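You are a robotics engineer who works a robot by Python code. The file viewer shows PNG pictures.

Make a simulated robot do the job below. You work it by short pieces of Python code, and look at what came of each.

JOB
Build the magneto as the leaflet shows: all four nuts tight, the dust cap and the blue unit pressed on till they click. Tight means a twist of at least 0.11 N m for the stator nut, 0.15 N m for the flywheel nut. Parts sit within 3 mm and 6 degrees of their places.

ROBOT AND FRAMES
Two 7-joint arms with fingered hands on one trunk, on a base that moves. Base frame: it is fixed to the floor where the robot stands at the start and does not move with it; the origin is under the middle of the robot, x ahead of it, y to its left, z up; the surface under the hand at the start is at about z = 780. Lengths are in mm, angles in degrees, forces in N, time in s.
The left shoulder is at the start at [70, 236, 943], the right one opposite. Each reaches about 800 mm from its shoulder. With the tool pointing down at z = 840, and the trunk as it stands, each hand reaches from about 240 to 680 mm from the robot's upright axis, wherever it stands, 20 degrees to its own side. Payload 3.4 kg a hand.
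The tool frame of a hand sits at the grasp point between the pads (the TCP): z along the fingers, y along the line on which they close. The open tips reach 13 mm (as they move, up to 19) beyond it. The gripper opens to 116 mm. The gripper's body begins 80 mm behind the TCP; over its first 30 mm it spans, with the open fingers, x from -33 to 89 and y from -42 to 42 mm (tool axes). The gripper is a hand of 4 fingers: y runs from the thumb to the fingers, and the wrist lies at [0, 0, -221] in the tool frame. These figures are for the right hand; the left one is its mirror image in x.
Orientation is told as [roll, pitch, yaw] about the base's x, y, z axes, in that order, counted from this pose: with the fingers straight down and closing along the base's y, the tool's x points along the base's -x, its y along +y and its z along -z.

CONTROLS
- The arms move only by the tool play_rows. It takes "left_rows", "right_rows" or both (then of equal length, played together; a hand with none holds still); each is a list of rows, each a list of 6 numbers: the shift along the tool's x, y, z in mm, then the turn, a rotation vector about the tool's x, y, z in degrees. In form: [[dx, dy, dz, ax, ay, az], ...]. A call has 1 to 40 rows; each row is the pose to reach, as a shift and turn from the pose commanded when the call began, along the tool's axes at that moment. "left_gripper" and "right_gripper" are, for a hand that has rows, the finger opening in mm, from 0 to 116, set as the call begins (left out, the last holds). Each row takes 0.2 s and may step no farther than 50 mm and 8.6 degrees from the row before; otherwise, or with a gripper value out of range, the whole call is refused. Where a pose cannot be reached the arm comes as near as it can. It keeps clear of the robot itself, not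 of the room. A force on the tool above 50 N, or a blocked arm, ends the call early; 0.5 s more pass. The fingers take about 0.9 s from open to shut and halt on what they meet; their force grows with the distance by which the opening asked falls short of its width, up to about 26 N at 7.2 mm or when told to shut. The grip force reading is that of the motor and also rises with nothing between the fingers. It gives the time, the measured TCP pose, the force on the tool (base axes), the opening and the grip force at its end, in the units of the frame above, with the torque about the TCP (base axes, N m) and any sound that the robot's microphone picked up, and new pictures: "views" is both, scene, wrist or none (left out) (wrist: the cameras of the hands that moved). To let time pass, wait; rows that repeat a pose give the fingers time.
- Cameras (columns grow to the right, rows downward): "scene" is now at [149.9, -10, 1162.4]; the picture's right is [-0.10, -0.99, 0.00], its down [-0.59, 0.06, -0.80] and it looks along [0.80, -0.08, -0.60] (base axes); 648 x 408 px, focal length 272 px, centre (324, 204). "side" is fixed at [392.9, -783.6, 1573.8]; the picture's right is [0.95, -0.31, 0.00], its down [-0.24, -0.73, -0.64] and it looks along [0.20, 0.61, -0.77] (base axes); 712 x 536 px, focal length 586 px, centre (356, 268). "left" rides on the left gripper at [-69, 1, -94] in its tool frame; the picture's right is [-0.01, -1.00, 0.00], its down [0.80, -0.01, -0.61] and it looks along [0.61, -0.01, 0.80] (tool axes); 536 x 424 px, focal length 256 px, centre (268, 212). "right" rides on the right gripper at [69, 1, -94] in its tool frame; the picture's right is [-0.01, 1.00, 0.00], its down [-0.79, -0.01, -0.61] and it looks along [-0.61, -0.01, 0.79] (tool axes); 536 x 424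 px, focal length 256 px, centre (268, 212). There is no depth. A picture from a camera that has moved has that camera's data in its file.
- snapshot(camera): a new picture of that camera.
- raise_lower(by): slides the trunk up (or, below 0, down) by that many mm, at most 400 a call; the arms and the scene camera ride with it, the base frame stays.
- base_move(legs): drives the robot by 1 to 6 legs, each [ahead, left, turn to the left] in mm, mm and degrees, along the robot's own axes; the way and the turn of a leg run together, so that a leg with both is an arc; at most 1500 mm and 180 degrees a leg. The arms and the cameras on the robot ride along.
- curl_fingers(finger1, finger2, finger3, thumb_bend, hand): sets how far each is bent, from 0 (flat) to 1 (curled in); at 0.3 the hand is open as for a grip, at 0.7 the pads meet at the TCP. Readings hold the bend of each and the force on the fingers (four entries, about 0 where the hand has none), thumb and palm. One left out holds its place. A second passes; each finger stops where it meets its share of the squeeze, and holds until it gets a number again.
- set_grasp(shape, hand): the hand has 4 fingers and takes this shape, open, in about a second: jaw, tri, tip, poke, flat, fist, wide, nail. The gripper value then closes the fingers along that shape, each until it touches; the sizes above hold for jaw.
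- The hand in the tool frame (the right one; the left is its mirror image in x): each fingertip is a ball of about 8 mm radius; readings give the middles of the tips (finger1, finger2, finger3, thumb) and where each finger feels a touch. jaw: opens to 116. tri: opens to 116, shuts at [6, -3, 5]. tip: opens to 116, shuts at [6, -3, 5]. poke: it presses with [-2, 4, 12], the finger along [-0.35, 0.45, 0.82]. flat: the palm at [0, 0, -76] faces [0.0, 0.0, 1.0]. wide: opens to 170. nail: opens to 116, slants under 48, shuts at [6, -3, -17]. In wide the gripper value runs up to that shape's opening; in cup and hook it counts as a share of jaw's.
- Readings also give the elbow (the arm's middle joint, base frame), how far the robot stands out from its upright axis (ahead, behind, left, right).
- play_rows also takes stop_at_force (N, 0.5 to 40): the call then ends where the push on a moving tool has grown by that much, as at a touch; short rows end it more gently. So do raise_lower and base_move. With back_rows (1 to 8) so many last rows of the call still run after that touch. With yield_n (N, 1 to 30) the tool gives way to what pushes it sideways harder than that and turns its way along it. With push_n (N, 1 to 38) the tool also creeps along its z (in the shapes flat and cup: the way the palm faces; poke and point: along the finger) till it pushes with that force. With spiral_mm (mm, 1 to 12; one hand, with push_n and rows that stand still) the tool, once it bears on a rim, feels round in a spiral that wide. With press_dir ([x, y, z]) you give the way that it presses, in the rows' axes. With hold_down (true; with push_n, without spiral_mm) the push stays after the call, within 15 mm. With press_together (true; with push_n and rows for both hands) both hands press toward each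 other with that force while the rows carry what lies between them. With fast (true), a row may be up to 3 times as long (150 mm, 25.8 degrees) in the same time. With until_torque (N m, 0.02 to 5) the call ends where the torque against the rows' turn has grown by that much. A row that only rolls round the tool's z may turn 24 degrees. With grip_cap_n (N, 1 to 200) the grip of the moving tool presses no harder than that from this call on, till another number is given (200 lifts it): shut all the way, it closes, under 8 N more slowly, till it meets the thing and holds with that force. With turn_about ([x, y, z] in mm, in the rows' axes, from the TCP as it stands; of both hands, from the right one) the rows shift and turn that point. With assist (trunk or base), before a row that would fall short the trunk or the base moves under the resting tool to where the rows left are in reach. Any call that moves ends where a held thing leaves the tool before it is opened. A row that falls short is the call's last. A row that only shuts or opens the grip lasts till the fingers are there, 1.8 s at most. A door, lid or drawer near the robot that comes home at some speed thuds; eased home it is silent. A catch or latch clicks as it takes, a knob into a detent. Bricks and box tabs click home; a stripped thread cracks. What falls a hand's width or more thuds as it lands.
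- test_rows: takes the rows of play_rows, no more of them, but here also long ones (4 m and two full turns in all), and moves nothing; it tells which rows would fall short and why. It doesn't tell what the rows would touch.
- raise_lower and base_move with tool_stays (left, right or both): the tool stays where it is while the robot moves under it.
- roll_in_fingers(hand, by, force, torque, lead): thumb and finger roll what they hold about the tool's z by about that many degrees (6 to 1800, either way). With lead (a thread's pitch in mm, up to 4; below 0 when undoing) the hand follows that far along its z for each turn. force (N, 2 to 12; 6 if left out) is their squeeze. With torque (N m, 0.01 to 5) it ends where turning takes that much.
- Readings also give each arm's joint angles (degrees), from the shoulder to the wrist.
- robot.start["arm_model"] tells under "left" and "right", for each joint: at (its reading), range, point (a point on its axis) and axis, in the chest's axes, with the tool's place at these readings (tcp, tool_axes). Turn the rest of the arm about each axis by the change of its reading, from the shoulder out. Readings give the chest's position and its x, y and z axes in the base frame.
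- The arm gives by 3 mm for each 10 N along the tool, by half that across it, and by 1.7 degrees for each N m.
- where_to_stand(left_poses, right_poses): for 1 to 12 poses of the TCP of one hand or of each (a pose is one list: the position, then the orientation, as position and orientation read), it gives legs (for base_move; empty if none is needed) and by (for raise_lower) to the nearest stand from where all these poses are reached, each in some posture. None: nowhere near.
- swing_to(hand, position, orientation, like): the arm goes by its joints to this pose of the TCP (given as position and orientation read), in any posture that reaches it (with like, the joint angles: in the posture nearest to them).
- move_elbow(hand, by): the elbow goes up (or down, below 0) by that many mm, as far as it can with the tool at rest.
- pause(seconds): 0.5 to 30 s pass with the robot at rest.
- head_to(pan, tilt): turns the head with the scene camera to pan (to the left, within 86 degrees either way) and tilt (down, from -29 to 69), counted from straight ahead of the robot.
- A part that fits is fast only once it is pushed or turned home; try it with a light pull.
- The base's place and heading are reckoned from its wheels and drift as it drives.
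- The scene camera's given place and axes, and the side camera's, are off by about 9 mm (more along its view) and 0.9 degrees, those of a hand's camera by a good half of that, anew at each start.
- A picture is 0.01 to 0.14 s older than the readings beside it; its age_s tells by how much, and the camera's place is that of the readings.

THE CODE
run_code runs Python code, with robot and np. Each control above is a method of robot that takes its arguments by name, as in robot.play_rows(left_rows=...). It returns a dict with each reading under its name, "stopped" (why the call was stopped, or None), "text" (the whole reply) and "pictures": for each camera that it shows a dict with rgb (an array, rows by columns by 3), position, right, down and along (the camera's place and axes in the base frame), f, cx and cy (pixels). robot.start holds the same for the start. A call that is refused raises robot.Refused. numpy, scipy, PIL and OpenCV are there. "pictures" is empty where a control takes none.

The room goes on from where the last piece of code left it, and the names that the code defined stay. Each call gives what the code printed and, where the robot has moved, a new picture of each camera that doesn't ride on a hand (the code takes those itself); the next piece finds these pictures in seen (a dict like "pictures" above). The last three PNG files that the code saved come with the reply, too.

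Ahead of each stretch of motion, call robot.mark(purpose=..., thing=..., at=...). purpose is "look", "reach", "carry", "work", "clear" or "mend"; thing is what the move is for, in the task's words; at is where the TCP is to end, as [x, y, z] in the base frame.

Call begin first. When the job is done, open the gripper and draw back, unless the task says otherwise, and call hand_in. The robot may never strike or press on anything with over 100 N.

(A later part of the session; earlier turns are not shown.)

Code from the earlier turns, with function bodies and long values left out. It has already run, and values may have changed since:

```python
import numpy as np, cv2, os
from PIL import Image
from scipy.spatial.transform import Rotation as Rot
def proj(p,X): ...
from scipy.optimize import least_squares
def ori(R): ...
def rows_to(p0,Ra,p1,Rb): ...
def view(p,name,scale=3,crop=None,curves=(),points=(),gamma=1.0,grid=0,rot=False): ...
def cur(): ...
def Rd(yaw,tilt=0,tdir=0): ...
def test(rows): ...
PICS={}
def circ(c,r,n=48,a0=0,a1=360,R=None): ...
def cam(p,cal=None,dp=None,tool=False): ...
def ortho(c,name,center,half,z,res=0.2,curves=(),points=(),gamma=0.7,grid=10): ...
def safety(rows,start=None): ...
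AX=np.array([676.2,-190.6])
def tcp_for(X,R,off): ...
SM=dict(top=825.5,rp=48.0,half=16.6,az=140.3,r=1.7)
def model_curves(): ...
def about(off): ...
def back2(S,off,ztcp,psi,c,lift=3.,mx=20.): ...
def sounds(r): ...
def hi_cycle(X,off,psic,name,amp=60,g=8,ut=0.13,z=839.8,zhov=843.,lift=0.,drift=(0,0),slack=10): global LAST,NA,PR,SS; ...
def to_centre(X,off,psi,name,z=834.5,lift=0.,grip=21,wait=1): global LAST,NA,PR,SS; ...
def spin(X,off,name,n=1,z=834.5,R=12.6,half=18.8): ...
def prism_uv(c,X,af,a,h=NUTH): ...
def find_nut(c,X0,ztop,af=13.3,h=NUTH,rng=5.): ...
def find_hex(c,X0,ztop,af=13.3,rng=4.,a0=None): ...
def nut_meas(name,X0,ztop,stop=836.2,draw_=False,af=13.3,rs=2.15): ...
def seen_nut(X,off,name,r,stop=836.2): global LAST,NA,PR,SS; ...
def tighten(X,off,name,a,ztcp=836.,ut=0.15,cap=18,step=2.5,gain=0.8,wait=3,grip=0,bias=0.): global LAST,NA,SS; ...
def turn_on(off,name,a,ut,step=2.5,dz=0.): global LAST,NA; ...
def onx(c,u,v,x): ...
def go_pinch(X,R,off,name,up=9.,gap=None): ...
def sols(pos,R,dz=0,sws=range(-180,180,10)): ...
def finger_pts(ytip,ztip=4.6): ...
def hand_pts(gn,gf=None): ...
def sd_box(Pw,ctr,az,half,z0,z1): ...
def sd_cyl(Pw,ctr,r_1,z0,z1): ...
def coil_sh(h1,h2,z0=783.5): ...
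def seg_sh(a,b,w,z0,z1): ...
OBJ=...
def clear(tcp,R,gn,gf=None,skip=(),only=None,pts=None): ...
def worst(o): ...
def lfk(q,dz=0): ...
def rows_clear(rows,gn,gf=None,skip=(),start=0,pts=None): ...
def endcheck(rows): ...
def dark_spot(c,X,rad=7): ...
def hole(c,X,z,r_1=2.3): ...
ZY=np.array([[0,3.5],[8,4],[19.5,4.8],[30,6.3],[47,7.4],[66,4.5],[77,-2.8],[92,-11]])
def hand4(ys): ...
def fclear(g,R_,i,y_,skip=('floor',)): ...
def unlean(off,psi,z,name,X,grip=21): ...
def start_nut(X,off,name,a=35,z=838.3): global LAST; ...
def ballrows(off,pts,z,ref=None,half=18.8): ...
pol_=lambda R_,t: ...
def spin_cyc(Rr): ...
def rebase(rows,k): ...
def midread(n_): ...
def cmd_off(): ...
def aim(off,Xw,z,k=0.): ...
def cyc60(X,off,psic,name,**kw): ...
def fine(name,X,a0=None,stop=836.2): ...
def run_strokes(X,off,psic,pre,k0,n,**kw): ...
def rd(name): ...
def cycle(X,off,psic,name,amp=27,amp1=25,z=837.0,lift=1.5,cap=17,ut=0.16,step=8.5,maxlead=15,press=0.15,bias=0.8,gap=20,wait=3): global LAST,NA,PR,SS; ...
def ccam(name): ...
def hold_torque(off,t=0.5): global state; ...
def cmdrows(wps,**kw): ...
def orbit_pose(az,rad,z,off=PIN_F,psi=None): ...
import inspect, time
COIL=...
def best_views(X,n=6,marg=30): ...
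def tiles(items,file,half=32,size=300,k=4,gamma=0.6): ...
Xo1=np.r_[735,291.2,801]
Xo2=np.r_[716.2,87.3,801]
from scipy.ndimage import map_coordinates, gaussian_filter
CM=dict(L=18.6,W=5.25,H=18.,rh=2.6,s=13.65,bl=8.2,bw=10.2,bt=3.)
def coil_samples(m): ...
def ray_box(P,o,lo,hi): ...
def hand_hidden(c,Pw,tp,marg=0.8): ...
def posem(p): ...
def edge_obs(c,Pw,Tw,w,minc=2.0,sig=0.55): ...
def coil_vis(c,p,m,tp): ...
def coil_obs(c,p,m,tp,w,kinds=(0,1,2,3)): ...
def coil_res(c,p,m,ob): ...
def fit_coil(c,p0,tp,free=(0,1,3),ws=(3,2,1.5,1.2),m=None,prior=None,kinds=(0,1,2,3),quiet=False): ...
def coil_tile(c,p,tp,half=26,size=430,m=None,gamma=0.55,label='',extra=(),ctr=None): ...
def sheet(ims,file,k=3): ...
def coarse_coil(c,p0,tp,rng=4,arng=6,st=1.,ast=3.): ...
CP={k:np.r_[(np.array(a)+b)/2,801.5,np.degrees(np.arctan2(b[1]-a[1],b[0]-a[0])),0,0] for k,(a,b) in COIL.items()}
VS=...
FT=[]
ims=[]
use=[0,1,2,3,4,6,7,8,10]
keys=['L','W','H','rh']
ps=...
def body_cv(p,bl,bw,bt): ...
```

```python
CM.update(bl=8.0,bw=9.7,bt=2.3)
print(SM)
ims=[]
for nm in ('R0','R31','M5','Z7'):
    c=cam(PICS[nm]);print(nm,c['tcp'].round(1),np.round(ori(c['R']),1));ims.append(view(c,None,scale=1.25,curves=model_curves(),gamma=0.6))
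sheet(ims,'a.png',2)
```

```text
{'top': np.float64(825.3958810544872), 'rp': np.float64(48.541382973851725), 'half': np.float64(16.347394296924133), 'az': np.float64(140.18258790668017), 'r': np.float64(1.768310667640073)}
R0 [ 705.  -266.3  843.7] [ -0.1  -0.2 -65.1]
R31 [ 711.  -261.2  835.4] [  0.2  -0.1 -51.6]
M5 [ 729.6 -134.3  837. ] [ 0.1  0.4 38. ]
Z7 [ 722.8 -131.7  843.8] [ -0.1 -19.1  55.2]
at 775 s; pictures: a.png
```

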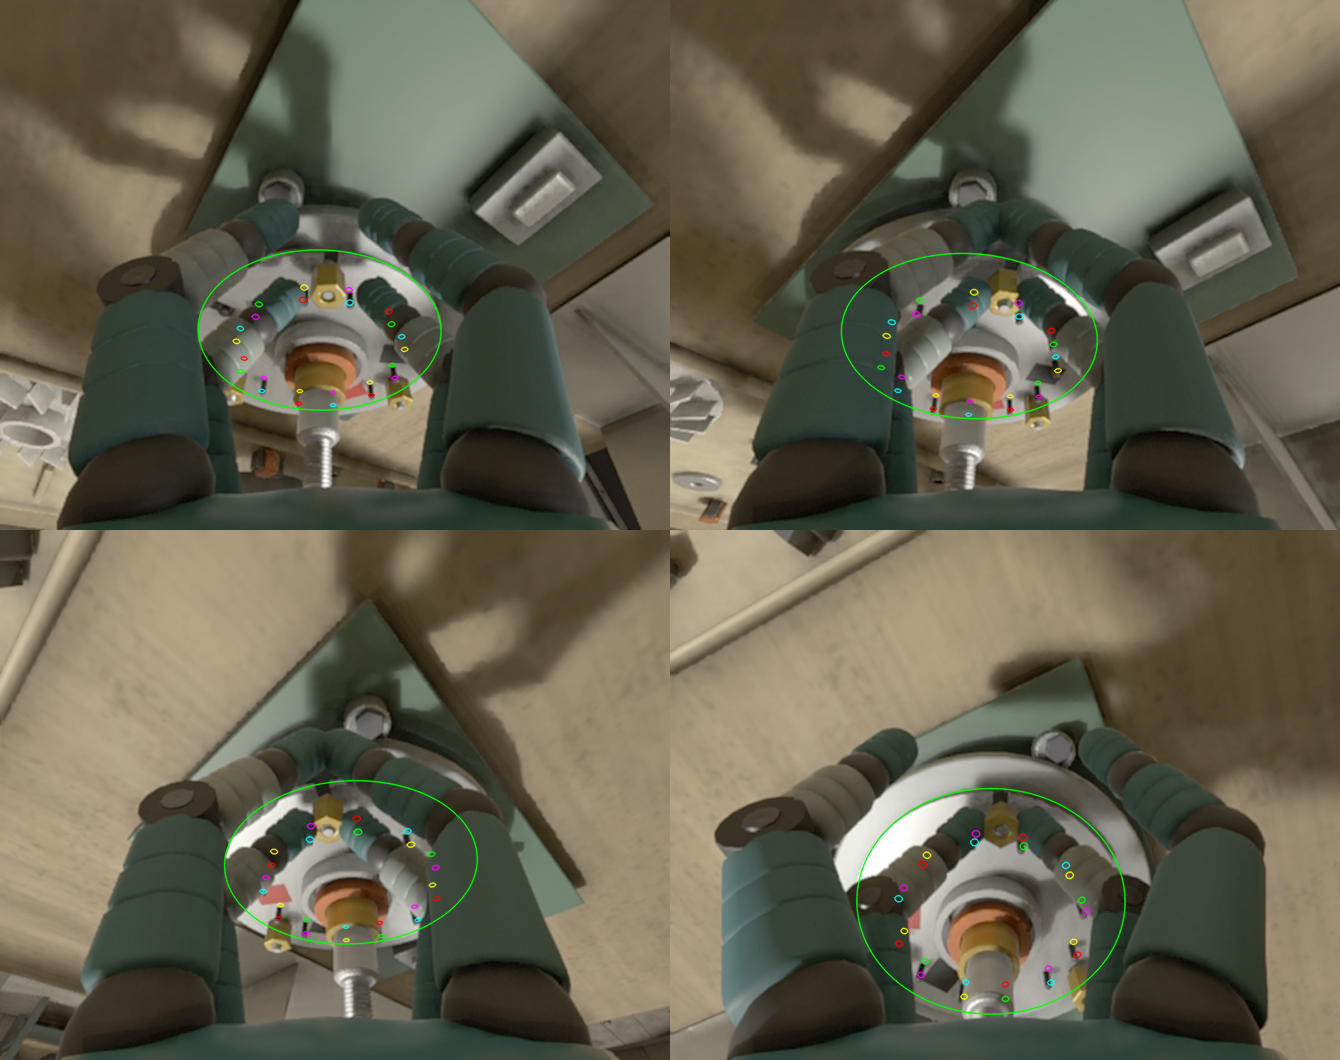

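```python
STP=np.array([AX[0],AX[1],816.2,0.]);PH=9.2;PLACED={}
NUTS={'nF':(616.6,-180.6),'nL':(713.3,-145.2),'nR':(697.2,-247.2)}
def uv2(a): a=np.radians(a);return np.array([np.cos(a),np.sin(a),0.])
def st_pin(i,sp): return np.array(sp[:3])+SM['rp']*uv2(SM['az']+sp[3]+60*(i//2)+(-1 if i%2==0 else 1)*SM['half'])
def seat(k,sp):
    a=SM['az']+sp[3]+60*k;o=np.array(sp[:3])+SM['rp']*np.cos(np.radians(SM['half']))*uv2(a);return np.r_[o+[0,0,CM['H']],a+90,0,0]
def st_samples(c,sp):
    P=[];Tn=[];K=[];r_=SM['r'];ez=np.array([0,0,1.])
    for i in range(12):
        b=st_pin(i,sp);v=c['position']-b;a0=np.degrees(np.arctan2(v[1],v[0]))
        for sg in (-1,1):
            for h in (1.5,3,4.5,6,7.5): P.append(b+r_*uv2(a0+90*sg)+h*ez);Tn.append(ez);K.append(i)
        for da in (-45,-15,15,45):
            P.append(b+r_*uv2(a0+da));Tn.append(uv2(a0+da+90));K.append(i)
            P.append(b+r_*uv2(a0+180+da)+PH*ez);Tn.append(uv2(a0+da+90));K.append(i)
    for a in np.arange(0,360,4.):
        if min(abs((a-sp[3]-a0+180)%360-180) for a0 in (170.3,50.3,290.3,350.3))>7: P.append(np.array(sp[:3])+71.2*uv2(a));Tn.append(uv2(a+90));K.append(12)
    return np.array(P),np.array(Tn),np.array(K)
def ray_cyl(P,o,ctr,r_,z1):
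    d=o-P;t1=np.clip((z1-P[:,2])/d[:,2],0,1);q=np.array(ctr[:2])-P[:,:2];t=np.clip((q*d[:,:2]).sum(1)/np.maximum((d[:,:2]**2).sum(1),1e-9),0,t1)
    return (t1>0)&(np.linalg.norm(q-t[:,None]*d[:,:2],axis=1)<r_)
def coil_hides(c,Pw,p,mg=1.):
    o,R_=posem(p);Pl=(Pw-o)@R_;ol=R_.T@(c['position']-o);m=CM
    return ray_box(Pl,ol,[-m['L']-mg,-m['W']-mg,-m['H']],[m['L']+mg,m['W']+mg,mg])|ray_box(Pl,ol,[-m['bl']-mg,-m['bw']-mg,-m['H']],[m['bl']+mg,m['bw']+mg,m['bt']+mg])
def st_vis(c,sp,tp,held=None):
    P,Tn,K=st_samples(c,sp);o=c['position'];hid=hand_hidden(c,P,tp,1.2)|((P-o)@c['along']<10);dz=sp[2]-816.2;dxy=np.array(sp[:2])-STP[:2]
    for r_,z1 in ((7.5,897),(11.3,871),(14.6,850),(21.3,836),(28,829)): hid|=ray_cyl(P,o,sp,r_,z1+dz)
    for q in NUTS.values(): hid|=ray_cyl(P,o,np.array(q)+dxy,9.5,834+dz)
    for k in PLACED: hid|=coil_hides(c,P,seat(k,sp))
    if held is not None: hid|=coil_hides(c,P,held)
    return P,Tn,K,~hid
def fit_st(c,sp0,tp,held=None,ws=(3,2,1.5,1.2),prior=(5,5,2,1.5),quiet=False,arcw=0.5):
    sp=np.array(sp0,float)
    for w in ws:
        P,Tn,K,v=st_vis(c,sp,tp,held);E,n,ok,b=edge_obs(c,P,Tn,w,minc=3);i=np.where(ok&v)[0];wt=np.minimum(b[i]/12,1)**0.5*np.where(K[i]==12,arcw,1)
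        P0=P[i]-sp[:3];a0=sp[3]
        def f(x): return np.r_[((proj(c,x[:3]+P0@Rot.from_euler('z',x[3]-a0,degrees=True).as_matrix().T)-E[i])*n[i]).sum(1)*wt,0.5*(x-sp0)/np.array(prior)]
        so=least_squares(f,sp,loss='cauchy',f_scale=0.35);sp=so.x
    sd=np.sqrt(np.diag(np.linalg.pinv(so.jac.T@so.jac)))*0.35
    if not quiet: print('stator',sp.round(2),'med %.2f'%np.median(np.abs(so.fun)),'sd',sd.round(2),{int(k):int((K[i]==k).sum()) for k in set(K[i])})
    return sp
def coarse_st(c,sp0,tp,held=None,rng=3.):
    if 'gray' not in c: c['gray']=gaussian_filter((255*(c['rgb']/255.)**0.6).mean(2),0.7)
    P,Tn,K,v=st_vis(c,sp0,tp,held);best=(-1e9,);pts=[]
    for i in range(12):
        if (v&(K==i)).sum()>=8:
            b=st_pin(i,sp0);u=np.cross(c['position']-b,[0,0,1.]);u/=np.linalg.norm(u)
            for h in (1,4,7): pts.append([b+[0,0,h],b+[0,0,h]+3.3*u,b+[0,0,h]-3.3*u])
            vv=np.cross([0,0,1.],u);pts.append([b+[0,0,1],b+3.8*vv,b+3.8*vv])
    pts=np.array(pts)
    for dx in np.arange(-rng,rng+.1,.5):
        for dy in np.arange(-rng,rng+.1,.5):
            uv=proj(c,pts+[dx,dy,0])-0.5;g=map_coordinates(c['gray'],[uv[...,1],uv[...,0]],order=1,mode='nearest');s=np.minimum(np.minimum(g[:,1],g[:,2])-g[:,0],50).mean()
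            if s>best[0]: best=(s,np.array(sp0)+[dx,dy,0,0])
    return best[1]
def st_tile(c,sp,tp,held=None,crop=(108,0,428,300),scale=3.5,label=''):
    im=view(c,None,scale=scale,crop=crop,gamma=0.6);P,_,K,v=st_vis(c,sp,tp,held);Q=[(P[v],(0,255,0))]
    if held is not None: Pw,_,_,vv=coil_vis(c,held,CM,tp);Q.append((Pw[vv],(255,0,255)))
    for W_,col in Q:
        for q in (proj(c,W_)-crop[:2])*scale-0.5:
            if 0<=q[0]<im.shape[1]-1 and 0<=q[1]<im.shape[0]-1: im[int(round(q[1])),int(round(q[0]))]=col
    cv2.putText(im,label,(5,20),0,0.6,(255,255,0),2);return im
for nm in ('R0','R10','R20','R29','R31','M5','L29','L30'):
    c=cam(PICS[nm]);tp=PICS[nm]['tips'];sp=coarse_st(c,STP,tp);print(nm,end=' ');sp=fit_st(c,sp,tp)
    if nm=='R31': Image.fromarray(st_tile(c,sp,tp,crop=(130,180,390,350),scale=5)).save('a.png')
```

```text
R0 stator [ 675.01 -190.21  817.67   -1.48] med 0.25 sd [0.21 0.26 0.24 0.24] {1: 14, 2: 18, 5: 3, 6: 1, 10: 16, 12: 30}
R10 stator [ 675.11 -189.59  818.05   -0.2 ] med 0.23 sd [0.08 0.38 0.26 0.16] {4: 4, 6: 3, 7: 16, 8: 18, 9: 18, 10: 15, 12: 8}
R20 stator [ 674.91 -189.13  817.52    0.05] med 0.29 sd [0.09 0.41 0.28 0.16] {4: 4, 6: 3, 7: 18, 8: 18, 9: 17, 10: 15, 12: 6}
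R29 stator [ 675.33 -188.99  816.54    0.04] med 0.24 sd [0.18 0.62 0.43 0.21] {6: 3, 7: 17, 8: 18, 9: 17, 10: 13, 12: 6}
R31 stator [ 674.87 -187.92  815.4     0.71] med 0.28 sd [0.28 0.27 0.31 0.19] {1: 13, 2: 17, 3: 14, 4: 3, 5: 1, 7: 1, 11: 9, 12: 6}
M5 stator [ 672.96 -191.2   816.64    0.98] med 0.15 sd [0.38 0.35 0.29 0.24] {0: 1, 1: 16, 2: 14, 4: 7, 5: 8, 12: 10}
L29 stator [ 672.68 -191.26  814.63    1.06] med 0.29 sd [0.43 0.18 0.34 0.14] {0: 14, 1: 13, 2: 9, 4: 5, 8: 2, 11: 11, 12: 7}
L30 stator [ 673.5  -189.68  815.83    0.67] med 0.28 sd [0.33 0.15 0.37 0.15] {0: 15, 1: 12, 2: 14, 4: 5, 8: 4, 11: 9, 12: 11}
at 775 s; pictures: a.png
```

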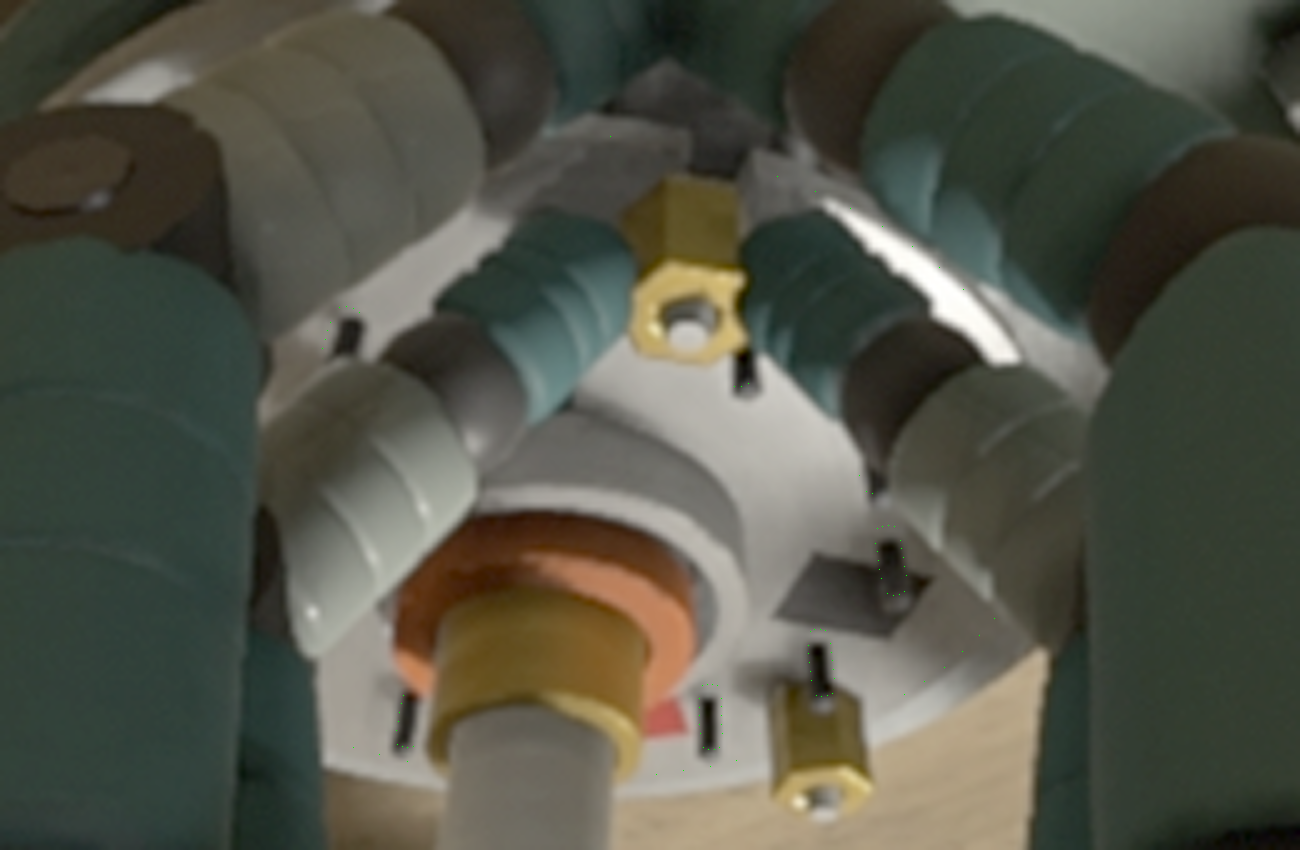

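```python
STP=np.array([674.8,-190.,816.6,0.2]);OFFC=np.array([-18.7,0.3,4.7]);DEP=3.5;DA=41.5
CP['o1'][:4]=(734.5,290.2,799.6,98.5);CP['o2'][:4]=(716.4,86.7,799.3,165.1);CP['o3'][:4]=(636,37,799.3,159.4);CP['black'][:4]=(723.1,6.3,799.4,15.7);CP['red'][:4]=(504.1,164.5,799.4,86.5)
c=cam(PICS['O2']);ims=[]
for nm in ('O2','X1','Y0','U2','V3'):
    c=cam(PICS[nm]);ims.append(ortho(c,None,(475,58),40,799.3,res=0.2,gamma=0.6))
sheet(ims,'a.png',3)
def coil_obj(p):
    m=CM;return [('box',np.array(p[:2]),p[3],(m['L'],m['W']),p[2]-m['H'],p[2]),('box',np.array(p[:2]),p[3],(m['bl'],m['bw']),p[2]-m['H'],p[2]+m['bt'])]
for k in CP: OBJ[k]=coil_obj(CP[k])
for k,q in NUTS.items(): OBJ[k]=[('cyl',q,7.8,816,832.8),('cyl',q,2.7,816,836)]
OBJ['pins']=[('cyl',st_pin(i,STP)[:2],1.8,816,826) for i in range(12)];OBJ['wash']=[('cyl',(767.5,222.2),23.6,783,788)];OBJ['cap']=[('cyl',(612,312),19,783,815)];OBJ['blue']=[('cyl',(535,310),30,783,815)]
def cgrasp(p,ch,psi,lam=0.,dz=0.):
    d=p[3]-ch*DA+90;ps=psi+(d-psi+90)%180-90;R_=Rd(ps,lam,ps+180);return tcp_for(np.array(p[:3])-[0,0,DEP-dz],R_,OFFC),R_,ps
def h4(gn,gf): return hand4([8+gn/2,8+gf/2,8+gf/2,8+gn/2])
def low(o,n=3): return sorted([(v[0],k,v[1]) for k,v in o.items()])[:n]
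for k in range(6):
    for j in range(6): OBJ['P%d'%j]=coil_obj(seat(j,STP))
    p=seat(k,STP);az=p[3]-90
    for ch in (1,-1):
        for lam in (0,14):
            g,R_,ps=cgrasp(p,ch,az+138.5*ch,lam,dz=0.5)
            print('P%d'%k,ch,lam,'yaw %.0f'%((ps+180)%360-180),min(low(clear(g,R_,0,pts=h4(21.6,gf),skip=('P%d'%k,)),2) for gf in (0,14)),low(clear(g,R_,0,pts=h4(28,28),skip=('P%d'%k,)),3))
for j in range(6): del OBJ['P%d'%j]
```

```text
P0 1 0 yaw -81 [(0.9, 'nF', 3), (2.9, 'shaft', 0)] [(0.5, 'nF', 3), (0.8, 'P5', 0), (2.0, 'shaft', 0)]
P0 1 14 yaw -81 [(-0.4, 'nF', 3), (0.4, 'shaft', 0)] [(-0.6, 'nF', 3), (0.4, 'shaft', 0), (1.6, 'P5', 0)]
P0 -1 0 yaw 2 [(-0.9, 'nF', 2), (2.5, 'P1', 3)] [(-0.8, 'nF', 2), (0.3, 'P1', 3), (2.3, 'shaft', 3)]
P0 -1 14 yaw 2 [(0.7, 'nF', 2), (1.0, 'shaft', 3)] [(0.1, 'nF', 2), (1.0, 'shaft', 3), (1.1, 'P1', 3)]
P1 1 0 yaw -21 [(-0.8, 'nF', 1), (3.0, 'P0', 0)] [(-0.6, 'nF', 1), (0.8, 'P0', 0), (2.4, 'shaft', 0)]
P1 1 14 yaw -21 [(0.7, 'nF', 1), (1.1, 'shaft', 0)] [(0.3, 'nF', 1), (1.2, 'shaft', 0), (1.6, 'P0', 0)]
P1 -1 0 yaw 62 [(0.1, 'nF', 0), (2.2, 'shaft', 3)] [(-0.3, 'nF', 0), (0.3, 'P2', 3), (1.3, 'shaft', 3)]
P1 -1 14 yaw 62 [(-1.2, 'nF', 0), (-0.3, 'shaft', 3)] [(-1.4, 'nF', 0), (-0.3, 'shaft', 3), (1.1, 'P2', 3)]
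P2 1 0 yaw 39 [(1.2, 'nR', 3), (2.1, 'shaft', 0)] [(0.6, 'nR', 3), (0.8, 'P1', 0), (1.4, 'shaft', 0)]
P2 1 14 yaw 39 [(-0.1, 'nR', 3), (0.5, 'shaft', 0)] [(-0.7, 'nR', 3), (0.6, 'shaft', 0), (1.6, 'P1', 0)]
P2 -1 0 yaw 122 [(-3.4, 'nR', 2), (0.8, 'shaft', 3)] [(-3.3, 'nR', 2), (-0.2, 'shaft', 3), (0.3, 'P3', 3)]
P2 -1 14 yaw 122 [(-1.6, 'shaft', 3), (-0.9, 'nR', 2)] [(-1.6, 'nR', 2), (-1.5, 'shaft', 3), (1.1, 'P3', 3)]
P3 1 0 yaw 99 [(-3.2, 'nR', 1), (0.7, 'shaft', 0)] [(-2.5, 'nR', 1), (-0.1, 'shaft', 0), (0.8, 'P2', 0)]
P3 1 14 yaw 99 [(-0.9, 'nR', 1), (-0.9, 'shaft', 0)] [(-1.1, 'nR', 1), (-0.8, 'shaft', 0), (1.6, 'P2', 0)]
P3 -1 0 yaw -178 [(-0.7, 'nR', 0), (0.2, 'shaft', 3)] [(-1.3, 'nR', 0), (-0.7, 'shaft', 3), (0.3, 'P4', 3)]
P3 -1 14 yaw -178 [(-2.0, 'nR', 0), (-1.5, 'shaft', 3)] [(-2.6, 'nR', 0), (-1.4, 'shaft', 3), (1.1, 'P4', 3)]
P4 1 0 yaw 159 [(-0.5, 'nL', 3), (0.5, 'shaft', 0)] [(-1.0, 'nL', 3), (-0.5, 'shaft', 0), (0.8, 'P3', 0)]
P4 1 14 yaw 159 [(-1.9, 'nL', 3), (-1.8, 'shaft', 0)] [(-2.0, 'nL', 3), (-1.7, 'shaft', 0), (1.6, 'P3', 0)]
P4 -1 0 yaw -118 [(-0.9, 'nL', 2), (1.1, 'shaft', 3)] [(-0.3, 'nL', 2), (0.3, 'P5', 3), (0.4, 'shaft', 3)]
P4 -1 14 yaw -118 [(-0.1, 'shaft', 3), (0.5, 'nL', 2)] [(-0.1, 'shaft', 3), (0.5, 'nL', 2), (1.1, 'P5', 3)]
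P5 1 0 yaw -141 [(-0.9, 'nL', 1), (1.6, 'shaft', 0)] [(-1.2, 'nL', 1), (0.6, 'shaft', 0), (0.8, 'P4', 0)]
P5 1 14 yaw -141 [(-1.1, 'shaft', 0), (0.8, 'nL', 1)] [(-1.1, 'shaft', 0), (-0.2, 'nL', 1), (1.6, 'P4', 0)]
P5 -1 0 yaw -58 [(1.6, 'nL', 0), (2.5, 'P0', 3)] [(0.3, 'P0', 3), (1.2, 'nL', 0), (1.9, 'shaft', 3)]
P5 -1 14 yaw -58 [(0.2, 'nL', 0), (1.1, 'shaft', 3)] [(-0.0, 'nL', 0), (1.1, 'P0', 3), (1.1, 'shaft', 3)]
at 775 s; pictures: a.png
```

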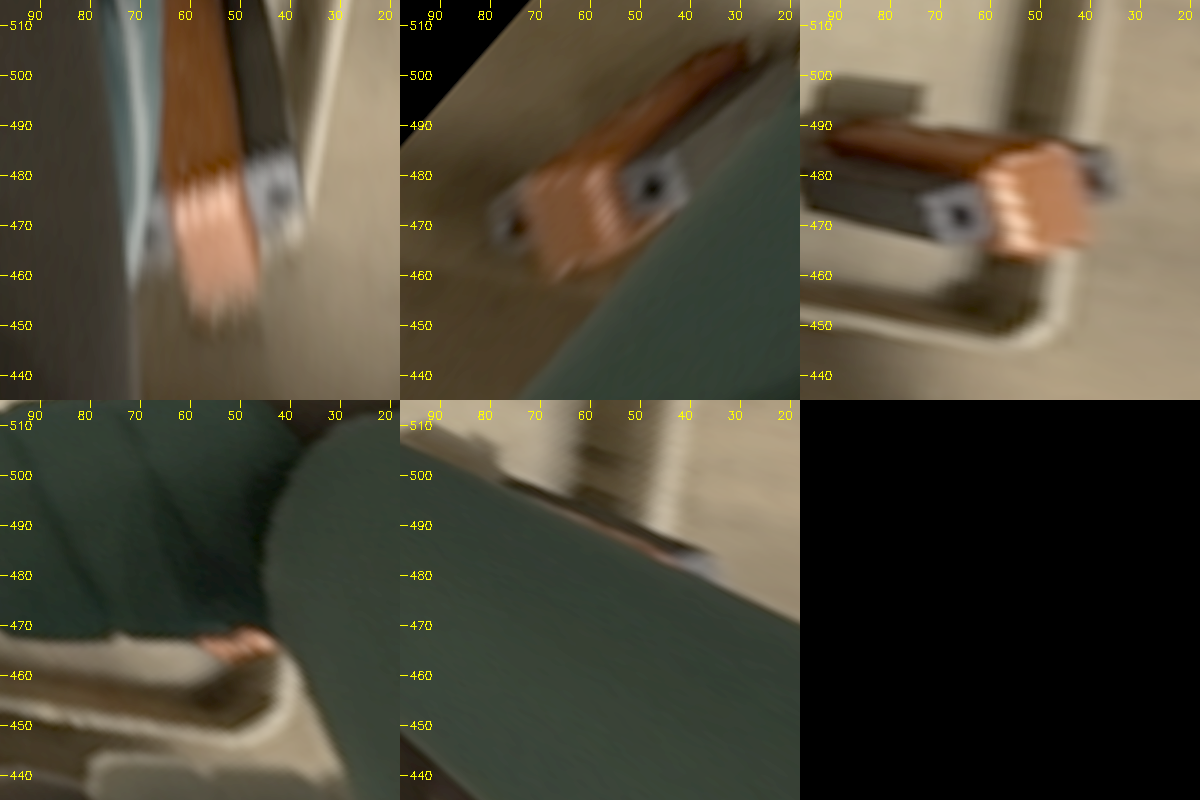

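```python
from scipy.optimize import minimize
from math import comb
CP['o4']=np.array([473.5,58.,799.4,107.,0,0]);OBJ['o4']=coil_obj(CP['o4'])
def sdall(Pw,rad,skip=()):
    out=np.full(Pw.shape[:-1],1e3);lo=Pw.reshape(-1,3)
    for k,sh in OBJ.items():
        if k in skip: continue
        for s_ in sh:
            z1=s_[-1];m_=(lo[:,2]-13<z1+20)
            if not m_.any(): continue
            d=np.full(len(lo),1e3);d[m_]=sd_box(lo[m_],*s_[1:]) if s_[0]=='box' else sd_cyl(lo[m_],*s_[1:]);out=np.minimum(out,d.reshape(out.shape))
    return (out-rad).min(-1)
def held_pts(p,tcp,R):
    o,R_=posem(p);L_=[(x_,0,z_,6.5) for x_ in(-13.5,13.5) for z_ in(-10,-5)]+[(x_,y_,z_,6.5) for x_ in (-3,3) for y_ in(-4.5,4.5) for z_ in(-10,-3)];L_=np.array(L_)
    return np.c_[(o+L_[:,:3]@R_.T-tcp)@R,L_[:,3]]
def bezier(Cp,t): n=len(Cp)-1;return sum(comb(n,i)*(t**i*(1-t)**(n-i))[:,None]*Cp[i] for i in range(n+1))
def route(g,R1,pts,h0=35.,h1=25.,dyaw=None,skip=(),want=12.,zmax=915.,rot=(0.06,0.9),step=42.,start=None,vias=None,verbose=True,astep=7.8):
    p0,Ra=cur();p0=p0+cmd_off()
    if start is not None: p0,Ra=start
    y0=ori(Ra)[2];dy=(ori(R1)[2]-y0+180)%360-180 if dyaw is None else dyaw
    Rz=lambda a:Rot.from_euler('z',np.atleast_1d(a)[:,None],degrees=True).as_matrix()
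    rv=Rot.from_matrix((Rz(dy)[0]@Ra).T@R1).as_rotvec();t=np.linspace(0,1,121)
    def curve(x):
        P=bezier(np.array([p0,p0+[0,0,h0],x[:3],x[3:],g+[0,0,h1],g]),t);s=np.r_[0,np.cumsum(np.linalg.norm(np.diff(P,axis=0),axis=1))]
        u=np.clip((s/s[-1]-rot[0])/(rot[1]-rot[0]),0,1);return P,s,u
    Rs=lambda u:Rz(dy*u)@Ra@Rot.from_rotvec(u[:,None]*rv).as_matrix()
    cl=lambda P,u:sdall(P[:,None,:]+np.einsum('kij,nj->kni',Rs(u),pts[:,:3]),pts[:,3],skip)
    c0,c1=cl(np.array([p0,g]),np.array([0.,1.]))
    def cost(x,full=False):
        P,s,u=curve(x);i=np.arange(0,121,1 if full else 3);c=cl(P[i],u[i]);need=np.minimum(want,np.minimum(c0-0.3+0.22*s[i],c1-0.3+0.22*(s[-1]-s[i])))
        if full: return (c-need).min(),c[(s>50)&(s<s[-1]-50)].min() if s[-1]>110 else c.min(),s[-1],P[:,2].max()
        return s[-1]+25*np.maximum(need-c,0).sum()+20*np.maximum(P[:,2]-zmax,0).max()+0.0005*(np.diff(P,2,axis=0)**2).sum()*120**2/10
    d=g-p0;nrm=np.array([-d[1],d[0],0])/max(np.linalg.norm(d[:2]),1);zz=max(p0[2]+h0,g[2]+h1)
    x0s=vias or [np.r_[(p0+d*f1+nrm*a)[:2],zz+b,(p0+d*f2+nrm*a_2)[:2],zz+b] for f1,f2 in((0.1,0.6),(0.3,0.7),(0.4,0.9)) for a,a_2 in((0,0),(70,0),(-70,0),(0,70),(0,-70),(110,110),(-110,-110)) for b in (10,60)]
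    x0=min(x0s,key=cost);so=minimize(cost,x0,method='Nelder-Mead',options=dict(maxfev=220,initial_simplex=np.vstack([x0,x0+30*np.eye(6)])));P,s,u=curve(so.x)
    ang=np.hypot(dy,np.degrees(np.linalg.norm(rv)));lim=np.minimum(step,np.minimum(10+0.75*s,12+0.6*(s[-1]-s)))
    w=np.r_[0,np.cumsum(np.maximum(np.diff(s)/lim[1:],np.diff(u)*ang/astep))];n=int(np.ceil(w[-1]));k=np.interp(np.arange(1,n+1)/n*w[-1],w,np.arange(121))
    Pk=np.stack([np.interp(k,np.arange(121),P[:,j]) for j in range(3)],1);Rk=Rs(np.interp(k,np.arange(121),u))
    rows=[[float(v) for v in rows_to(p0,Ra,a,b)] for a,b in zip(Pk,Rk)]
    if verbose: print('route rows',n,'slack %.1f mid-clear %.1f len %.0f zmax %.0f'%cost(so.x,True),'ends %.1f %.1f'%(c0,c1),'safety',safety(rows,(p0,Ra)),test(rows) if start is None else '','mid',Pk[[n//4,n//2,3*n//4]].round().tolist())
    return rows
t_=time.time()
g,R_,ps=cgrasp(CP['o3'],1,28);print(g,ps,low(clear(g,R_,0,pts=h4(34,34),skip=('o3',))))
rows=route(g+[0,0,32],R_,h4(22,22)[0],h0=45);print(time.time()-t_)
```

```text
[619.61  27.98 800.5 ] 27.899999999999977 [(0.4, 'fly', 0), (0.8, 'rim', 2), (1.6, 'floor', 0)]
route rows 14 slack -0.4 mid-clear 13.8 len 365 zmax 871 ends 3.0 17.8 safety (51, 143) every row is in reach mid [[741.0, -191.0, 871.0], [718.0, -82.0, 862.0], [667.0, -15.0, 851.0]]
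3.3301897048950195
at 775 s; pictures: scene, side
```

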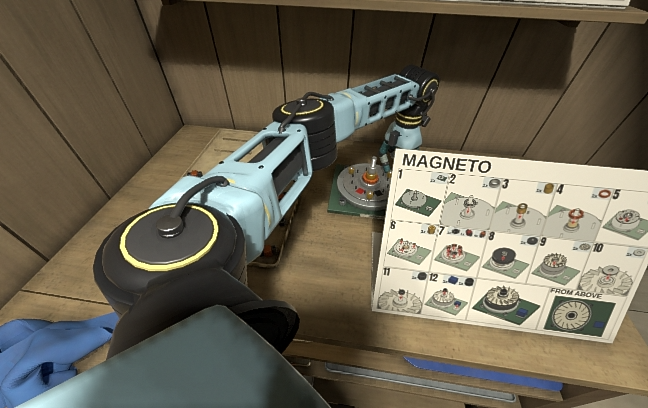

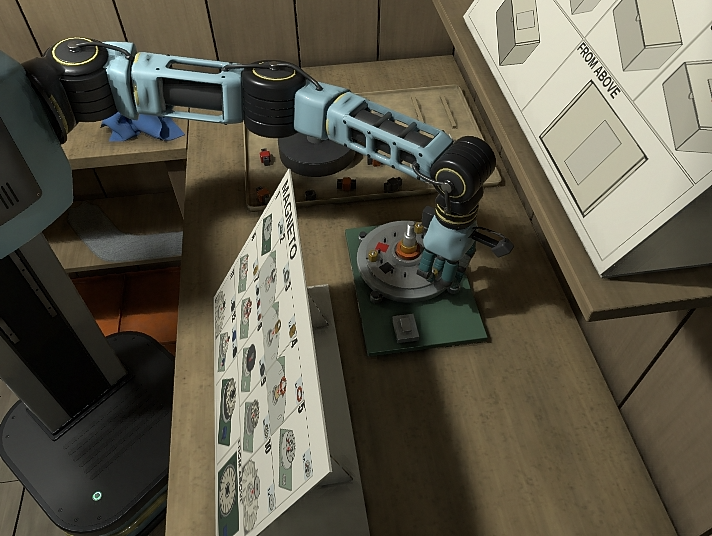

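```python
for k in ('o1','o2','o3','o4','black','red'):
    for ch in (1,-1):
        for fl in (0,180):
            for lam in (0,14):
                g,R_,ps=cgrasp(CP[k],ch,CP[k][3]-ch*DA+90+fl,lam)
                print(k,ch,'yaw %.0f'%((ps+180)%360-180),lam,low(clear(g,R_,0,pts=h4(31,31),skip=(k,'floor')),2),low(clear(g,R_,0,pts=h4(22,0),skip=(k,'floor')),1))
```

```text
o1 1 yaw 147 0 [(2.7, 'wash', 1), (41.5, 'fly', 0)] [(11.8, 'wash', 1)]
o1 1 yaw 147 14 [(8.3, 'wash', 1), (39.1, 'fly', 0)] [(17.2, 'wash', 1)]
o1 1 yaw -33 0 [(35.2, 'wash', 3), (37.2, 'fly', 2)] [(36.5, 'wash', 3)]
o1 1 yaw -33 14 [(34.7, 'wash', 3), (40.6, 'fly', 2)] [(35.2, 'wash', 3)]
o1 -1 yaw -130 0 [(23.5, 'wash', 0), (57.4, 'cap', 3)] [(26.5, 'wash', 0)]
o1 -1 yaw -130 14 [(22.5, 'wash', 0), (50.4, 'cap', 3)] [(24.3, 'wash', 0)]
o1 -1 yaw 50 0 [(14.8, 'wash', 2), (37.9, 'cap', 1)] [(25.0, 'wash', 2)]
o1 -1 yaw 50 14 [(19.5, 'wash', 2), (46.2, 'cap', 1)] [(27.3, 'wash', 3)]
o2 1 yaw -146 0 [(3.1, 'fly', 3), (9.2, 'fan', 1)] [(4.8, 'fly', 3)]
o2 1 yaw -146 14 [(-0.4, 'fly', 3), (16.2, 'fan', 1)] [(1.4, 'fly', 3)]
o2 1 yaw 34 0 [(-6.1, 'fly', 1), (17.9, 'black', 2)] [(1.2, 'fly', 1)]
o2 1 yaw 34 14 [(-1.5, 'fly', 1), (23.8, 'black', 2)] [(7.2, 'fly', 1)]
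o2 -1 yaw -63 0 [(-9.5, 'fly', 2), (35.4, 'fan', 0)] [(-6.2, 'fly', 2)]
o2 -1 yaw -63 14 [(-3.1, 'fly', 2), (29.0, 'fan', 0)] [(1.2, 'fly', 2)]
o2 -1 yaw 117 0 [(7.9, 'fan', 2), (19.1, 'black', 1)] [(15.4, 'fan', 2)]
o2 -1 yaw 117 14 [(15.0, 'fan', 2), (17.2, 'fly', 0)] [(17.1, 'fly', 0)]
o3 1 yaw -152 0 [(-5.9, 'fly', 2), (3.3, 'rim', 0)] [(1.3, 'fly', 2)]
o3 1 yaw -152 14 [(-1.8, 'fly', 2), (2.9, 'rim', 0)] [(5.1, 'fly', 3)]
o3 1 yaw 28 0 [(-0.3, 'rim', 2), (1.2, 'fly', 0)] [(-5.1, 'rim', 2)]
o3 1 yaw 28 14 [(-1.6, 'fly', 0), (3.5, 'rim', 3)] [(0.0, 'fly', 0)]
o3 -1 yaw -69 0 [(-0.4, 'fly', 1), (9.6, 'rim', 3)] [(-1.2, 'fly', 1)]
o3 -1 yaw -69 14 [(1.2, 'fly', 1), (8.6, 'rim', 3)] [(2.7, 'fly', 1)]
o3 -1 yaw 111 0 [(2.0, 'rim', 1), (17.6, 'black', 2)] [(-4.6, 'rim', 1)]
o3 -1 yaw 111 14 [(5.9, 'rim', 1), (22.0, 'fnut', 0)] [(1.2, 'rim', 1)]
o4 1 yaw 156 0 [(-6.2, 'rim', 0), (24.9, 'fly', 2)] [(-2.3, 'rim', 0)]
o4 1 yaw 156 14 [(-6.3, 'rim', 0), (33.2, 'fly', 2)] [(-2.4, 'rim', 0)]
o4 1 yaw -24 0 [(-6.5, 'rim', 1), (43.5, 'fly', 0)] [(-3.3, 'rim', 1)]
o4 1 yaw -24 14 [(-6.5, 'rim', 3), (37.4, 'fly', 0)] [(-3.0, 'rim', 3)]
o4 -1 yaw -122 0 [(-3.1, 'rim', 3), (35.7, 'fly', 1)] [(0.6, 'rim', 3)]
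o4 -1 yaw -122 14 [(-3.1, 'rim', 3), (42.5, 'fnut', 1)] [(0.3, 'rim', 3)]
o4 -1 yaw 58 0 [(-2.4, 'rim', 0), (43.1, 'fnut', 3)] [(-2.3, 'rim', 1)]
o4 -1 yaw 58 14 [(-2.4, 'rim', 0), (40.0, 'fnut', 3)] [(1.4, 'rim', 0)]
black 1 yaw 64 0 [(0.9, 'rim', 3), (24.1, 'fan', 3)] [(2.2, 'rim', 3)]
black 1 yaw 64 14 [(0.7, 'rim', 3), (19.7, 'fan', 3)] [(2.2, 'rim', 3)]
black 1 yaw -116 0 [(0.5, 'rim', 0), (0.8, 'fan', 1)] [(1.8, 'rim', 0)]
black 1 yaw -116 14 [(0.5, 'rim', 0), (7.1, 'fan', 1)] [(1.7, 'rim', 0)]
black -1 yaw 147 0 [(-5.3, 'rim', 0), (0.2, 'fan', 2)] [(-5.9, 'rim', 0)]
black -1 yaw 147 14 [(-5.3, 'rim', 0), (6.3, 'fan', 2)] [(-5.9, 'rim', 0)]
black -1 yaw -33 0 [(-4.6, 'rim', 3), (15.7, 'o2', 1)] [(-5.9, 'rim', 3)]
black -1 yaw -33 14 [(-4.7, 'rim', 3), (20.8, 'fan', 0)] [(-5.9, 'rim', 3)]
red 1 yaw 135 0 [(-25.0, 'fly', 2), (16.2, 'rim', 0)] [(-18.1, 'fly', 2)]
red 1 yaw 135 14 [(-21.6, 'fly', 2), (14.7, 'rim', 0)] [(-13.3, 'fly', 2)]
red 1 yaw -45 0 [(-5.6, 'rim', 2), (-2.5, 'fly', 0)] [(-3.8, 'rim', 2)]
red 1 yaw -45 14 [(-7.8, 'fly', 0), (0.4, 'rim', 2)] [(-6.9, 'fly', 0)]
red -1 yaw -142 0 [(-25.1, 'fly', 1), (11.6, 'rim', 3)] [(-18.1, 'fly', 1)]
red -1 yaw -142 14 [(-21.9, 'fly', 1), (10.5, 'rim', 3)] [(-14.1, 'fly', 1)]
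red -1 yaw 38 0 [(-6.5, 'rim', 1), (-0.3, 'fly', 3)] [(0.2, 'rim', 1)]
red -1 yaw 38 14 [(-6.1, 'fly', 3), (0.1, 'rim', 1)] [(-5.5, 'fly', 3)]
at 775 s; pictures: none, as the robot has not moved
```

```python
ims=[]
rimc=[np.array([[441,38,793],[925,-46,793],[441,38,793]]),np.array([[441,40,793],[491,325,793],[441,40,793]])]
for nm,ctr in (('Z4',(720,0)),('H',(720,0)),('W13b',(640,20)),('Z0',(640,20)),('X1',(470,55)),('Y0',(470,55)),('U2',(470,110)),('Y1',(490,160)),('Y0',(520,160))):
    c=cam(PICS[nm]);im=ortho(c,None,ctr,42,793 if ctr[0]!=520 else 820,res=0.2,gamma=0.6,curves=rimc+[circ([612,161.6,820],79,100)]);cv2.putText(im,nm+str(c['position'].round()),(40,410),0,0.5,(255,255,0),1);ims.append(im)
sheet(ims,'a.png',3)
```

```text
at 775 s; pictures: a.png
```

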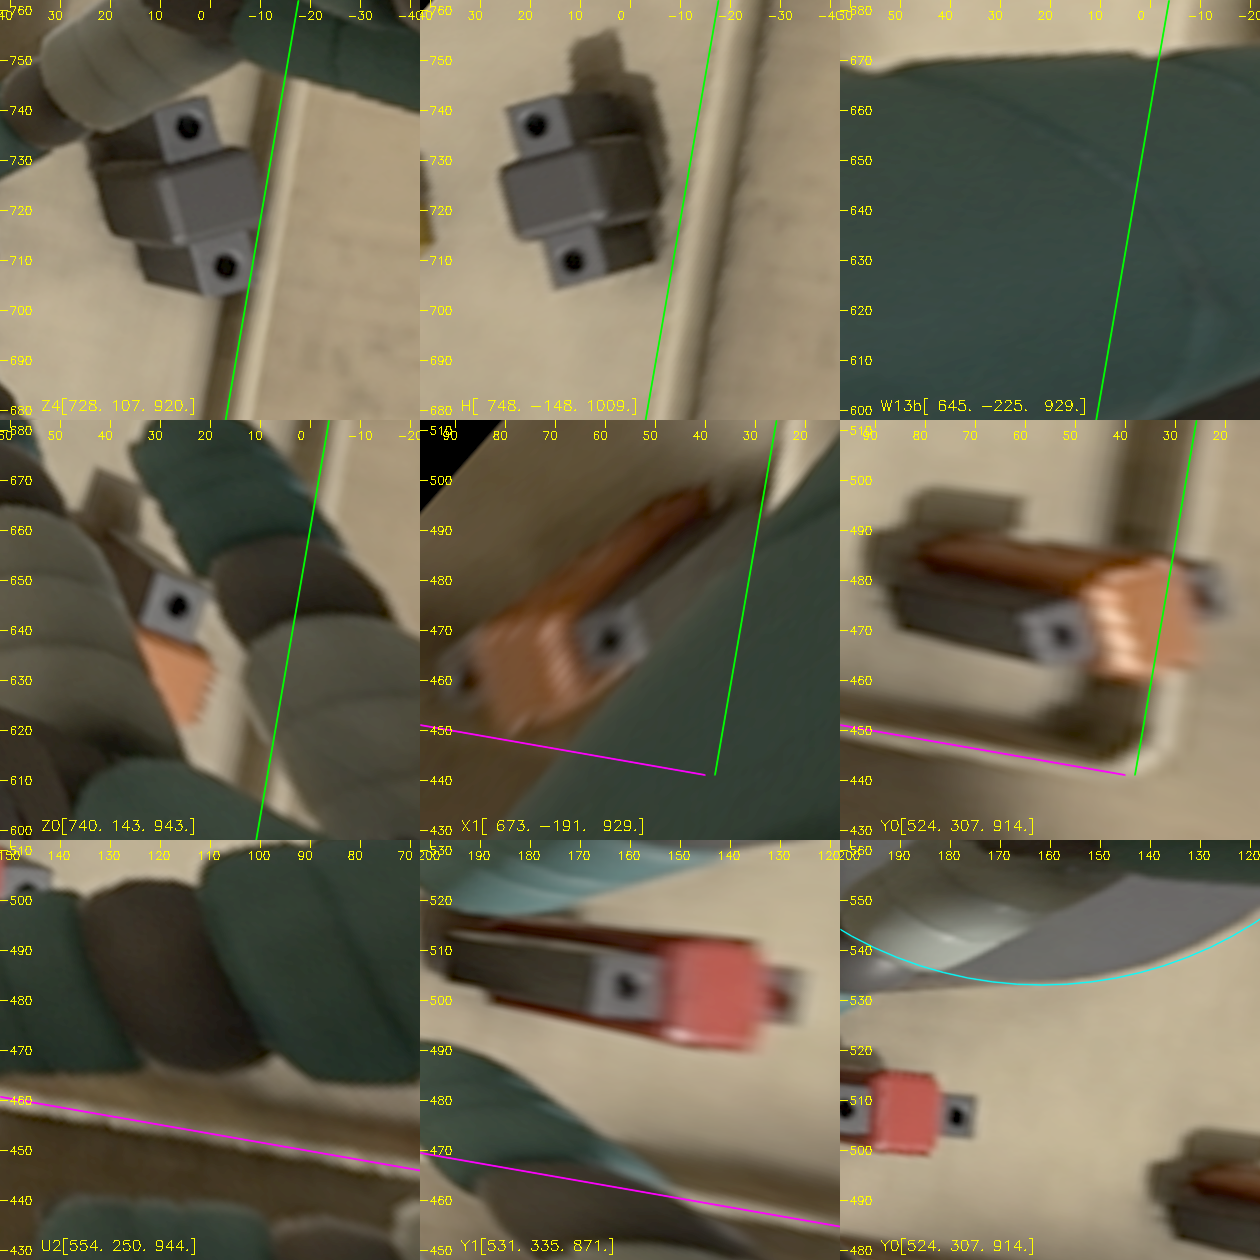

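```python
OBJ['rim']=[seg_sh((440,40),(490,325),2,780,793.7),seg_sh((440.6,35.7),(924.6,-48.3),2,780,793.7)]
def opt(k,ch,psi,j,others):
    for i in others: OBJ['P%d'%i]=coil_obj(seat(i,STP))
    for lam in (0,5,10,15):
        g,R_,ps=cgrasp(CP[k],ch,psi,lam);a=min(low(clear(g,R_,0,pts=h4(*gg),skip=(k,'floor')),1) for gg in ((31,31),(22,13)))
        p=seat(j,STP);g,R_,p2=cgrasp(p,ch,p[3]-90+138.5*ch,lam,dz=3);b=min(low(clear(g,R_,0,pts=h4(*gg)),1) for gg in ((28,28),(22,13)))
        print(k,ch,'yaw %.0f'%ps,'lam',lam,a,'-> P%d %.0f'%(j,(p2+180)%360-180),b)
    for i in others: del OBJ['P%d'%i]
opt('o3',1,28,2,());opt('o3',-1,111,2,());opt('o3',-1,111,3,(2,));opt('o2',-1,117,3,(2,));opt('o1',1,147,4,(2,3));opt('black',1,64,1,(2,));opt('o4',-1,58,5,(4,));opt('o4',-1,-122,5,(4,));opt('red',-1,38,0,(1,5));opt('red',1,-45,0,(1,5))
```

```text
o3 1 yaw 28 lam 0 [(-5.7, 'rim', 2)] -> P2 39 [(0.8, 'nR', 3)]
o3 1 yaw 28 lam 5 [(-2.4, 'rim', 2)] -> P2 39 [(0.6, 'nR', 3)]
o3 1 yaw 28 lam 10 [(-0.9, 'rim', 2)] -> P2 39 [(0.4, 'nR', 3)]
o3 1 yaw 28 lam 15 [(-1.8, 'fly', 0)] -> P2 39 [(0.2, 'nR', 3)]
o3 -1 yaw 111 lam 0 [(-4.2, 'rim', 1)] -> P2 122 [(-3.3, 'nR', 2)]
o3 -1 yaw 111 lam 5 [(-1.7, 'rim', 1)] -> P2 122 [(-3.1, 'nR', 2)]
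o3 -1 yaw 111 lam 10 [(0.3, 'rim', 1)] -> P2 122 [(-1.4, 'nR', 2)]
o3 -1 yaw 111 lam 15 [(1.5, 'rim', 1)] -> P2 122 [(-1.8, 'shaft', 3)]
o3 -1 yaw 111 lam 0 [(-4.2, 'rim', 1)] -> P3 -178 [(-1.1, 'nR', 0)]
o3 -1 yaw 111 lam 5 [(-1.7, 'rim', 1)] -> P3 -178 [(-1.3, 'nR', 0)]
o3 -1 yaw 111 lam 10 [(0.3, 'rim', 1)] -> P3 -178 [(-1.6, 'nR', 0)]
o3 -1 yaw 111 lam 15 [(1.5, 'rim', 1)] -> P3 -178 [(-1.8, 'nR', 0)]
o2 -1 yaw 117 lam 0 [(7.9, 'fan', 2)] -> P3 -178 [(-1.1, 'nR', 0)]
o2 -1 yaw 117 lam 5 [(10.4, 'fan', 2)] -> P3 -178 [(-1.3, 'nR', 0)]
o2 -1 yaw 117 lam 10 [(13.2, 'fan', 2)] -> P3 -178 [(-1.6, 'nR', 0)]
o2 -1 yaw 117 lam 15 [(15.4, 'fan', 2)] -> P3 -178 [(-1.8, 'nR', 0)]
o1 1 yaw 147 lam 0 [(2.7, 'wash', 1)] -> P4 159 [(-0.8, 'nL', 3)]
o1 1 yaw 147 lam 5 [(2.9, 'wash', 1)] -> P4 159 [(-1.0, 'nL', 3)]
o1 1 yaw 147 lam 10 [(5.5, 'wash', 1)] -> P4 159 [(-1.3, 'nL', 3)]
o1 1 yaw 147 lam 15 [(9.1, 'wash', 1)] -> P4 159 [(-2.0, 'shaft', 0)]
black 1 yaw 64 lam 0 [(0.7, 'rim', 1)] -> P1 -21 [(-0.6, 'nF', 1)]
black 1 yaw 64 lam 5 [(1.7, 'rim', 1)] -> P1 -21 [(-0.5, 'nF', 1)]
black 1 yaw 64 lam 10 [(3.1, 'rim', 3)] -> P1 -21 [(0.6, 'nF', 1)]
black 1 yaw 64 lam 15 [(3.0, 'rim', 3)] -> P1 -21 [(0.7, 'shaft', 0)]
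o4 -1 yaw 58 lam 0 [(-5.5, 'rim', 1)] -> P5 -58 [(1.3, 'nL', 0)]
o4 -1 yaw 58 lam 5 [(-2.3, 'rim', 1)] -> P5 -58 [(1.1, 'nL', 0)]
o4 -1 yaw 58 lam 10 [(-1.5, 'rim', 0)] -> P5 -58 [(0.9, 'nL', 0)]
o4 -1 yaw 58 lam 15 [(-1.5, 'rim', 0)] -> P5 -58 [(0.7, 'nL', 0)]
o4 -1 yaw -122 lam 0 [(-2.2, 'rim', 3)] -> P5 -58 [(1.3, 'nL', 0)]
o4 -1 yaw -122 lam 5 [(-2.1, 'rim', 3)] -> P5 -58 [(1.1, 'nL', 0)]
o4 -1 yaw -122 lam 10 [(-2.1, 'rim', 3)] -> P5 -58 [(0.9, 'nL', 0)]
o4 -1 yaw -122 lam 15 [(-2.2, 'rim', 3)] -> P5 -58 [(0.7, 'nL', 0)]
red -1 yaw 38 lam 0 [(-6.5, 'rim', 1)] -> P0 2 [(-0.8, 'nF', 2)]
red -1 yaw 38 lam 5 [(-3.2, 'rim', 1)] -> P0 2 [(-0.7, 'nF', 2)]
red -1 yaw 38 lam 10 [(-4.5, 'fly', 3)] -> P0 2 [(0.4, 'nF', 2)]
red -1 yaw 38 lam 15 [(-6.4, 'fly', 3)] -> P0 2 [(0.6, 'shaft', 3)]
red 1 yaw -45 lam 0 [(-6.2, 'rim', 2)] -> P0 -81 [(0.7, 'nF', 3)]
red 1 yaw -45 lam 5 [(-4.4, 'fly', 0)] -> P0 -81 [(0.5, 'nF', 3)]
red 1 yaw -45 lam 10 [(-6.3, 'fly', 0)] -> P0 -81 [(0.2, 'nF', 3)]
red 1 yaw -45 lam 15 [(-8.1, 'fly', 0)] -> P0 -81 [(0.0, 'nF', 3)]
at 775 s; pictures: none, as the robot has not moved
```

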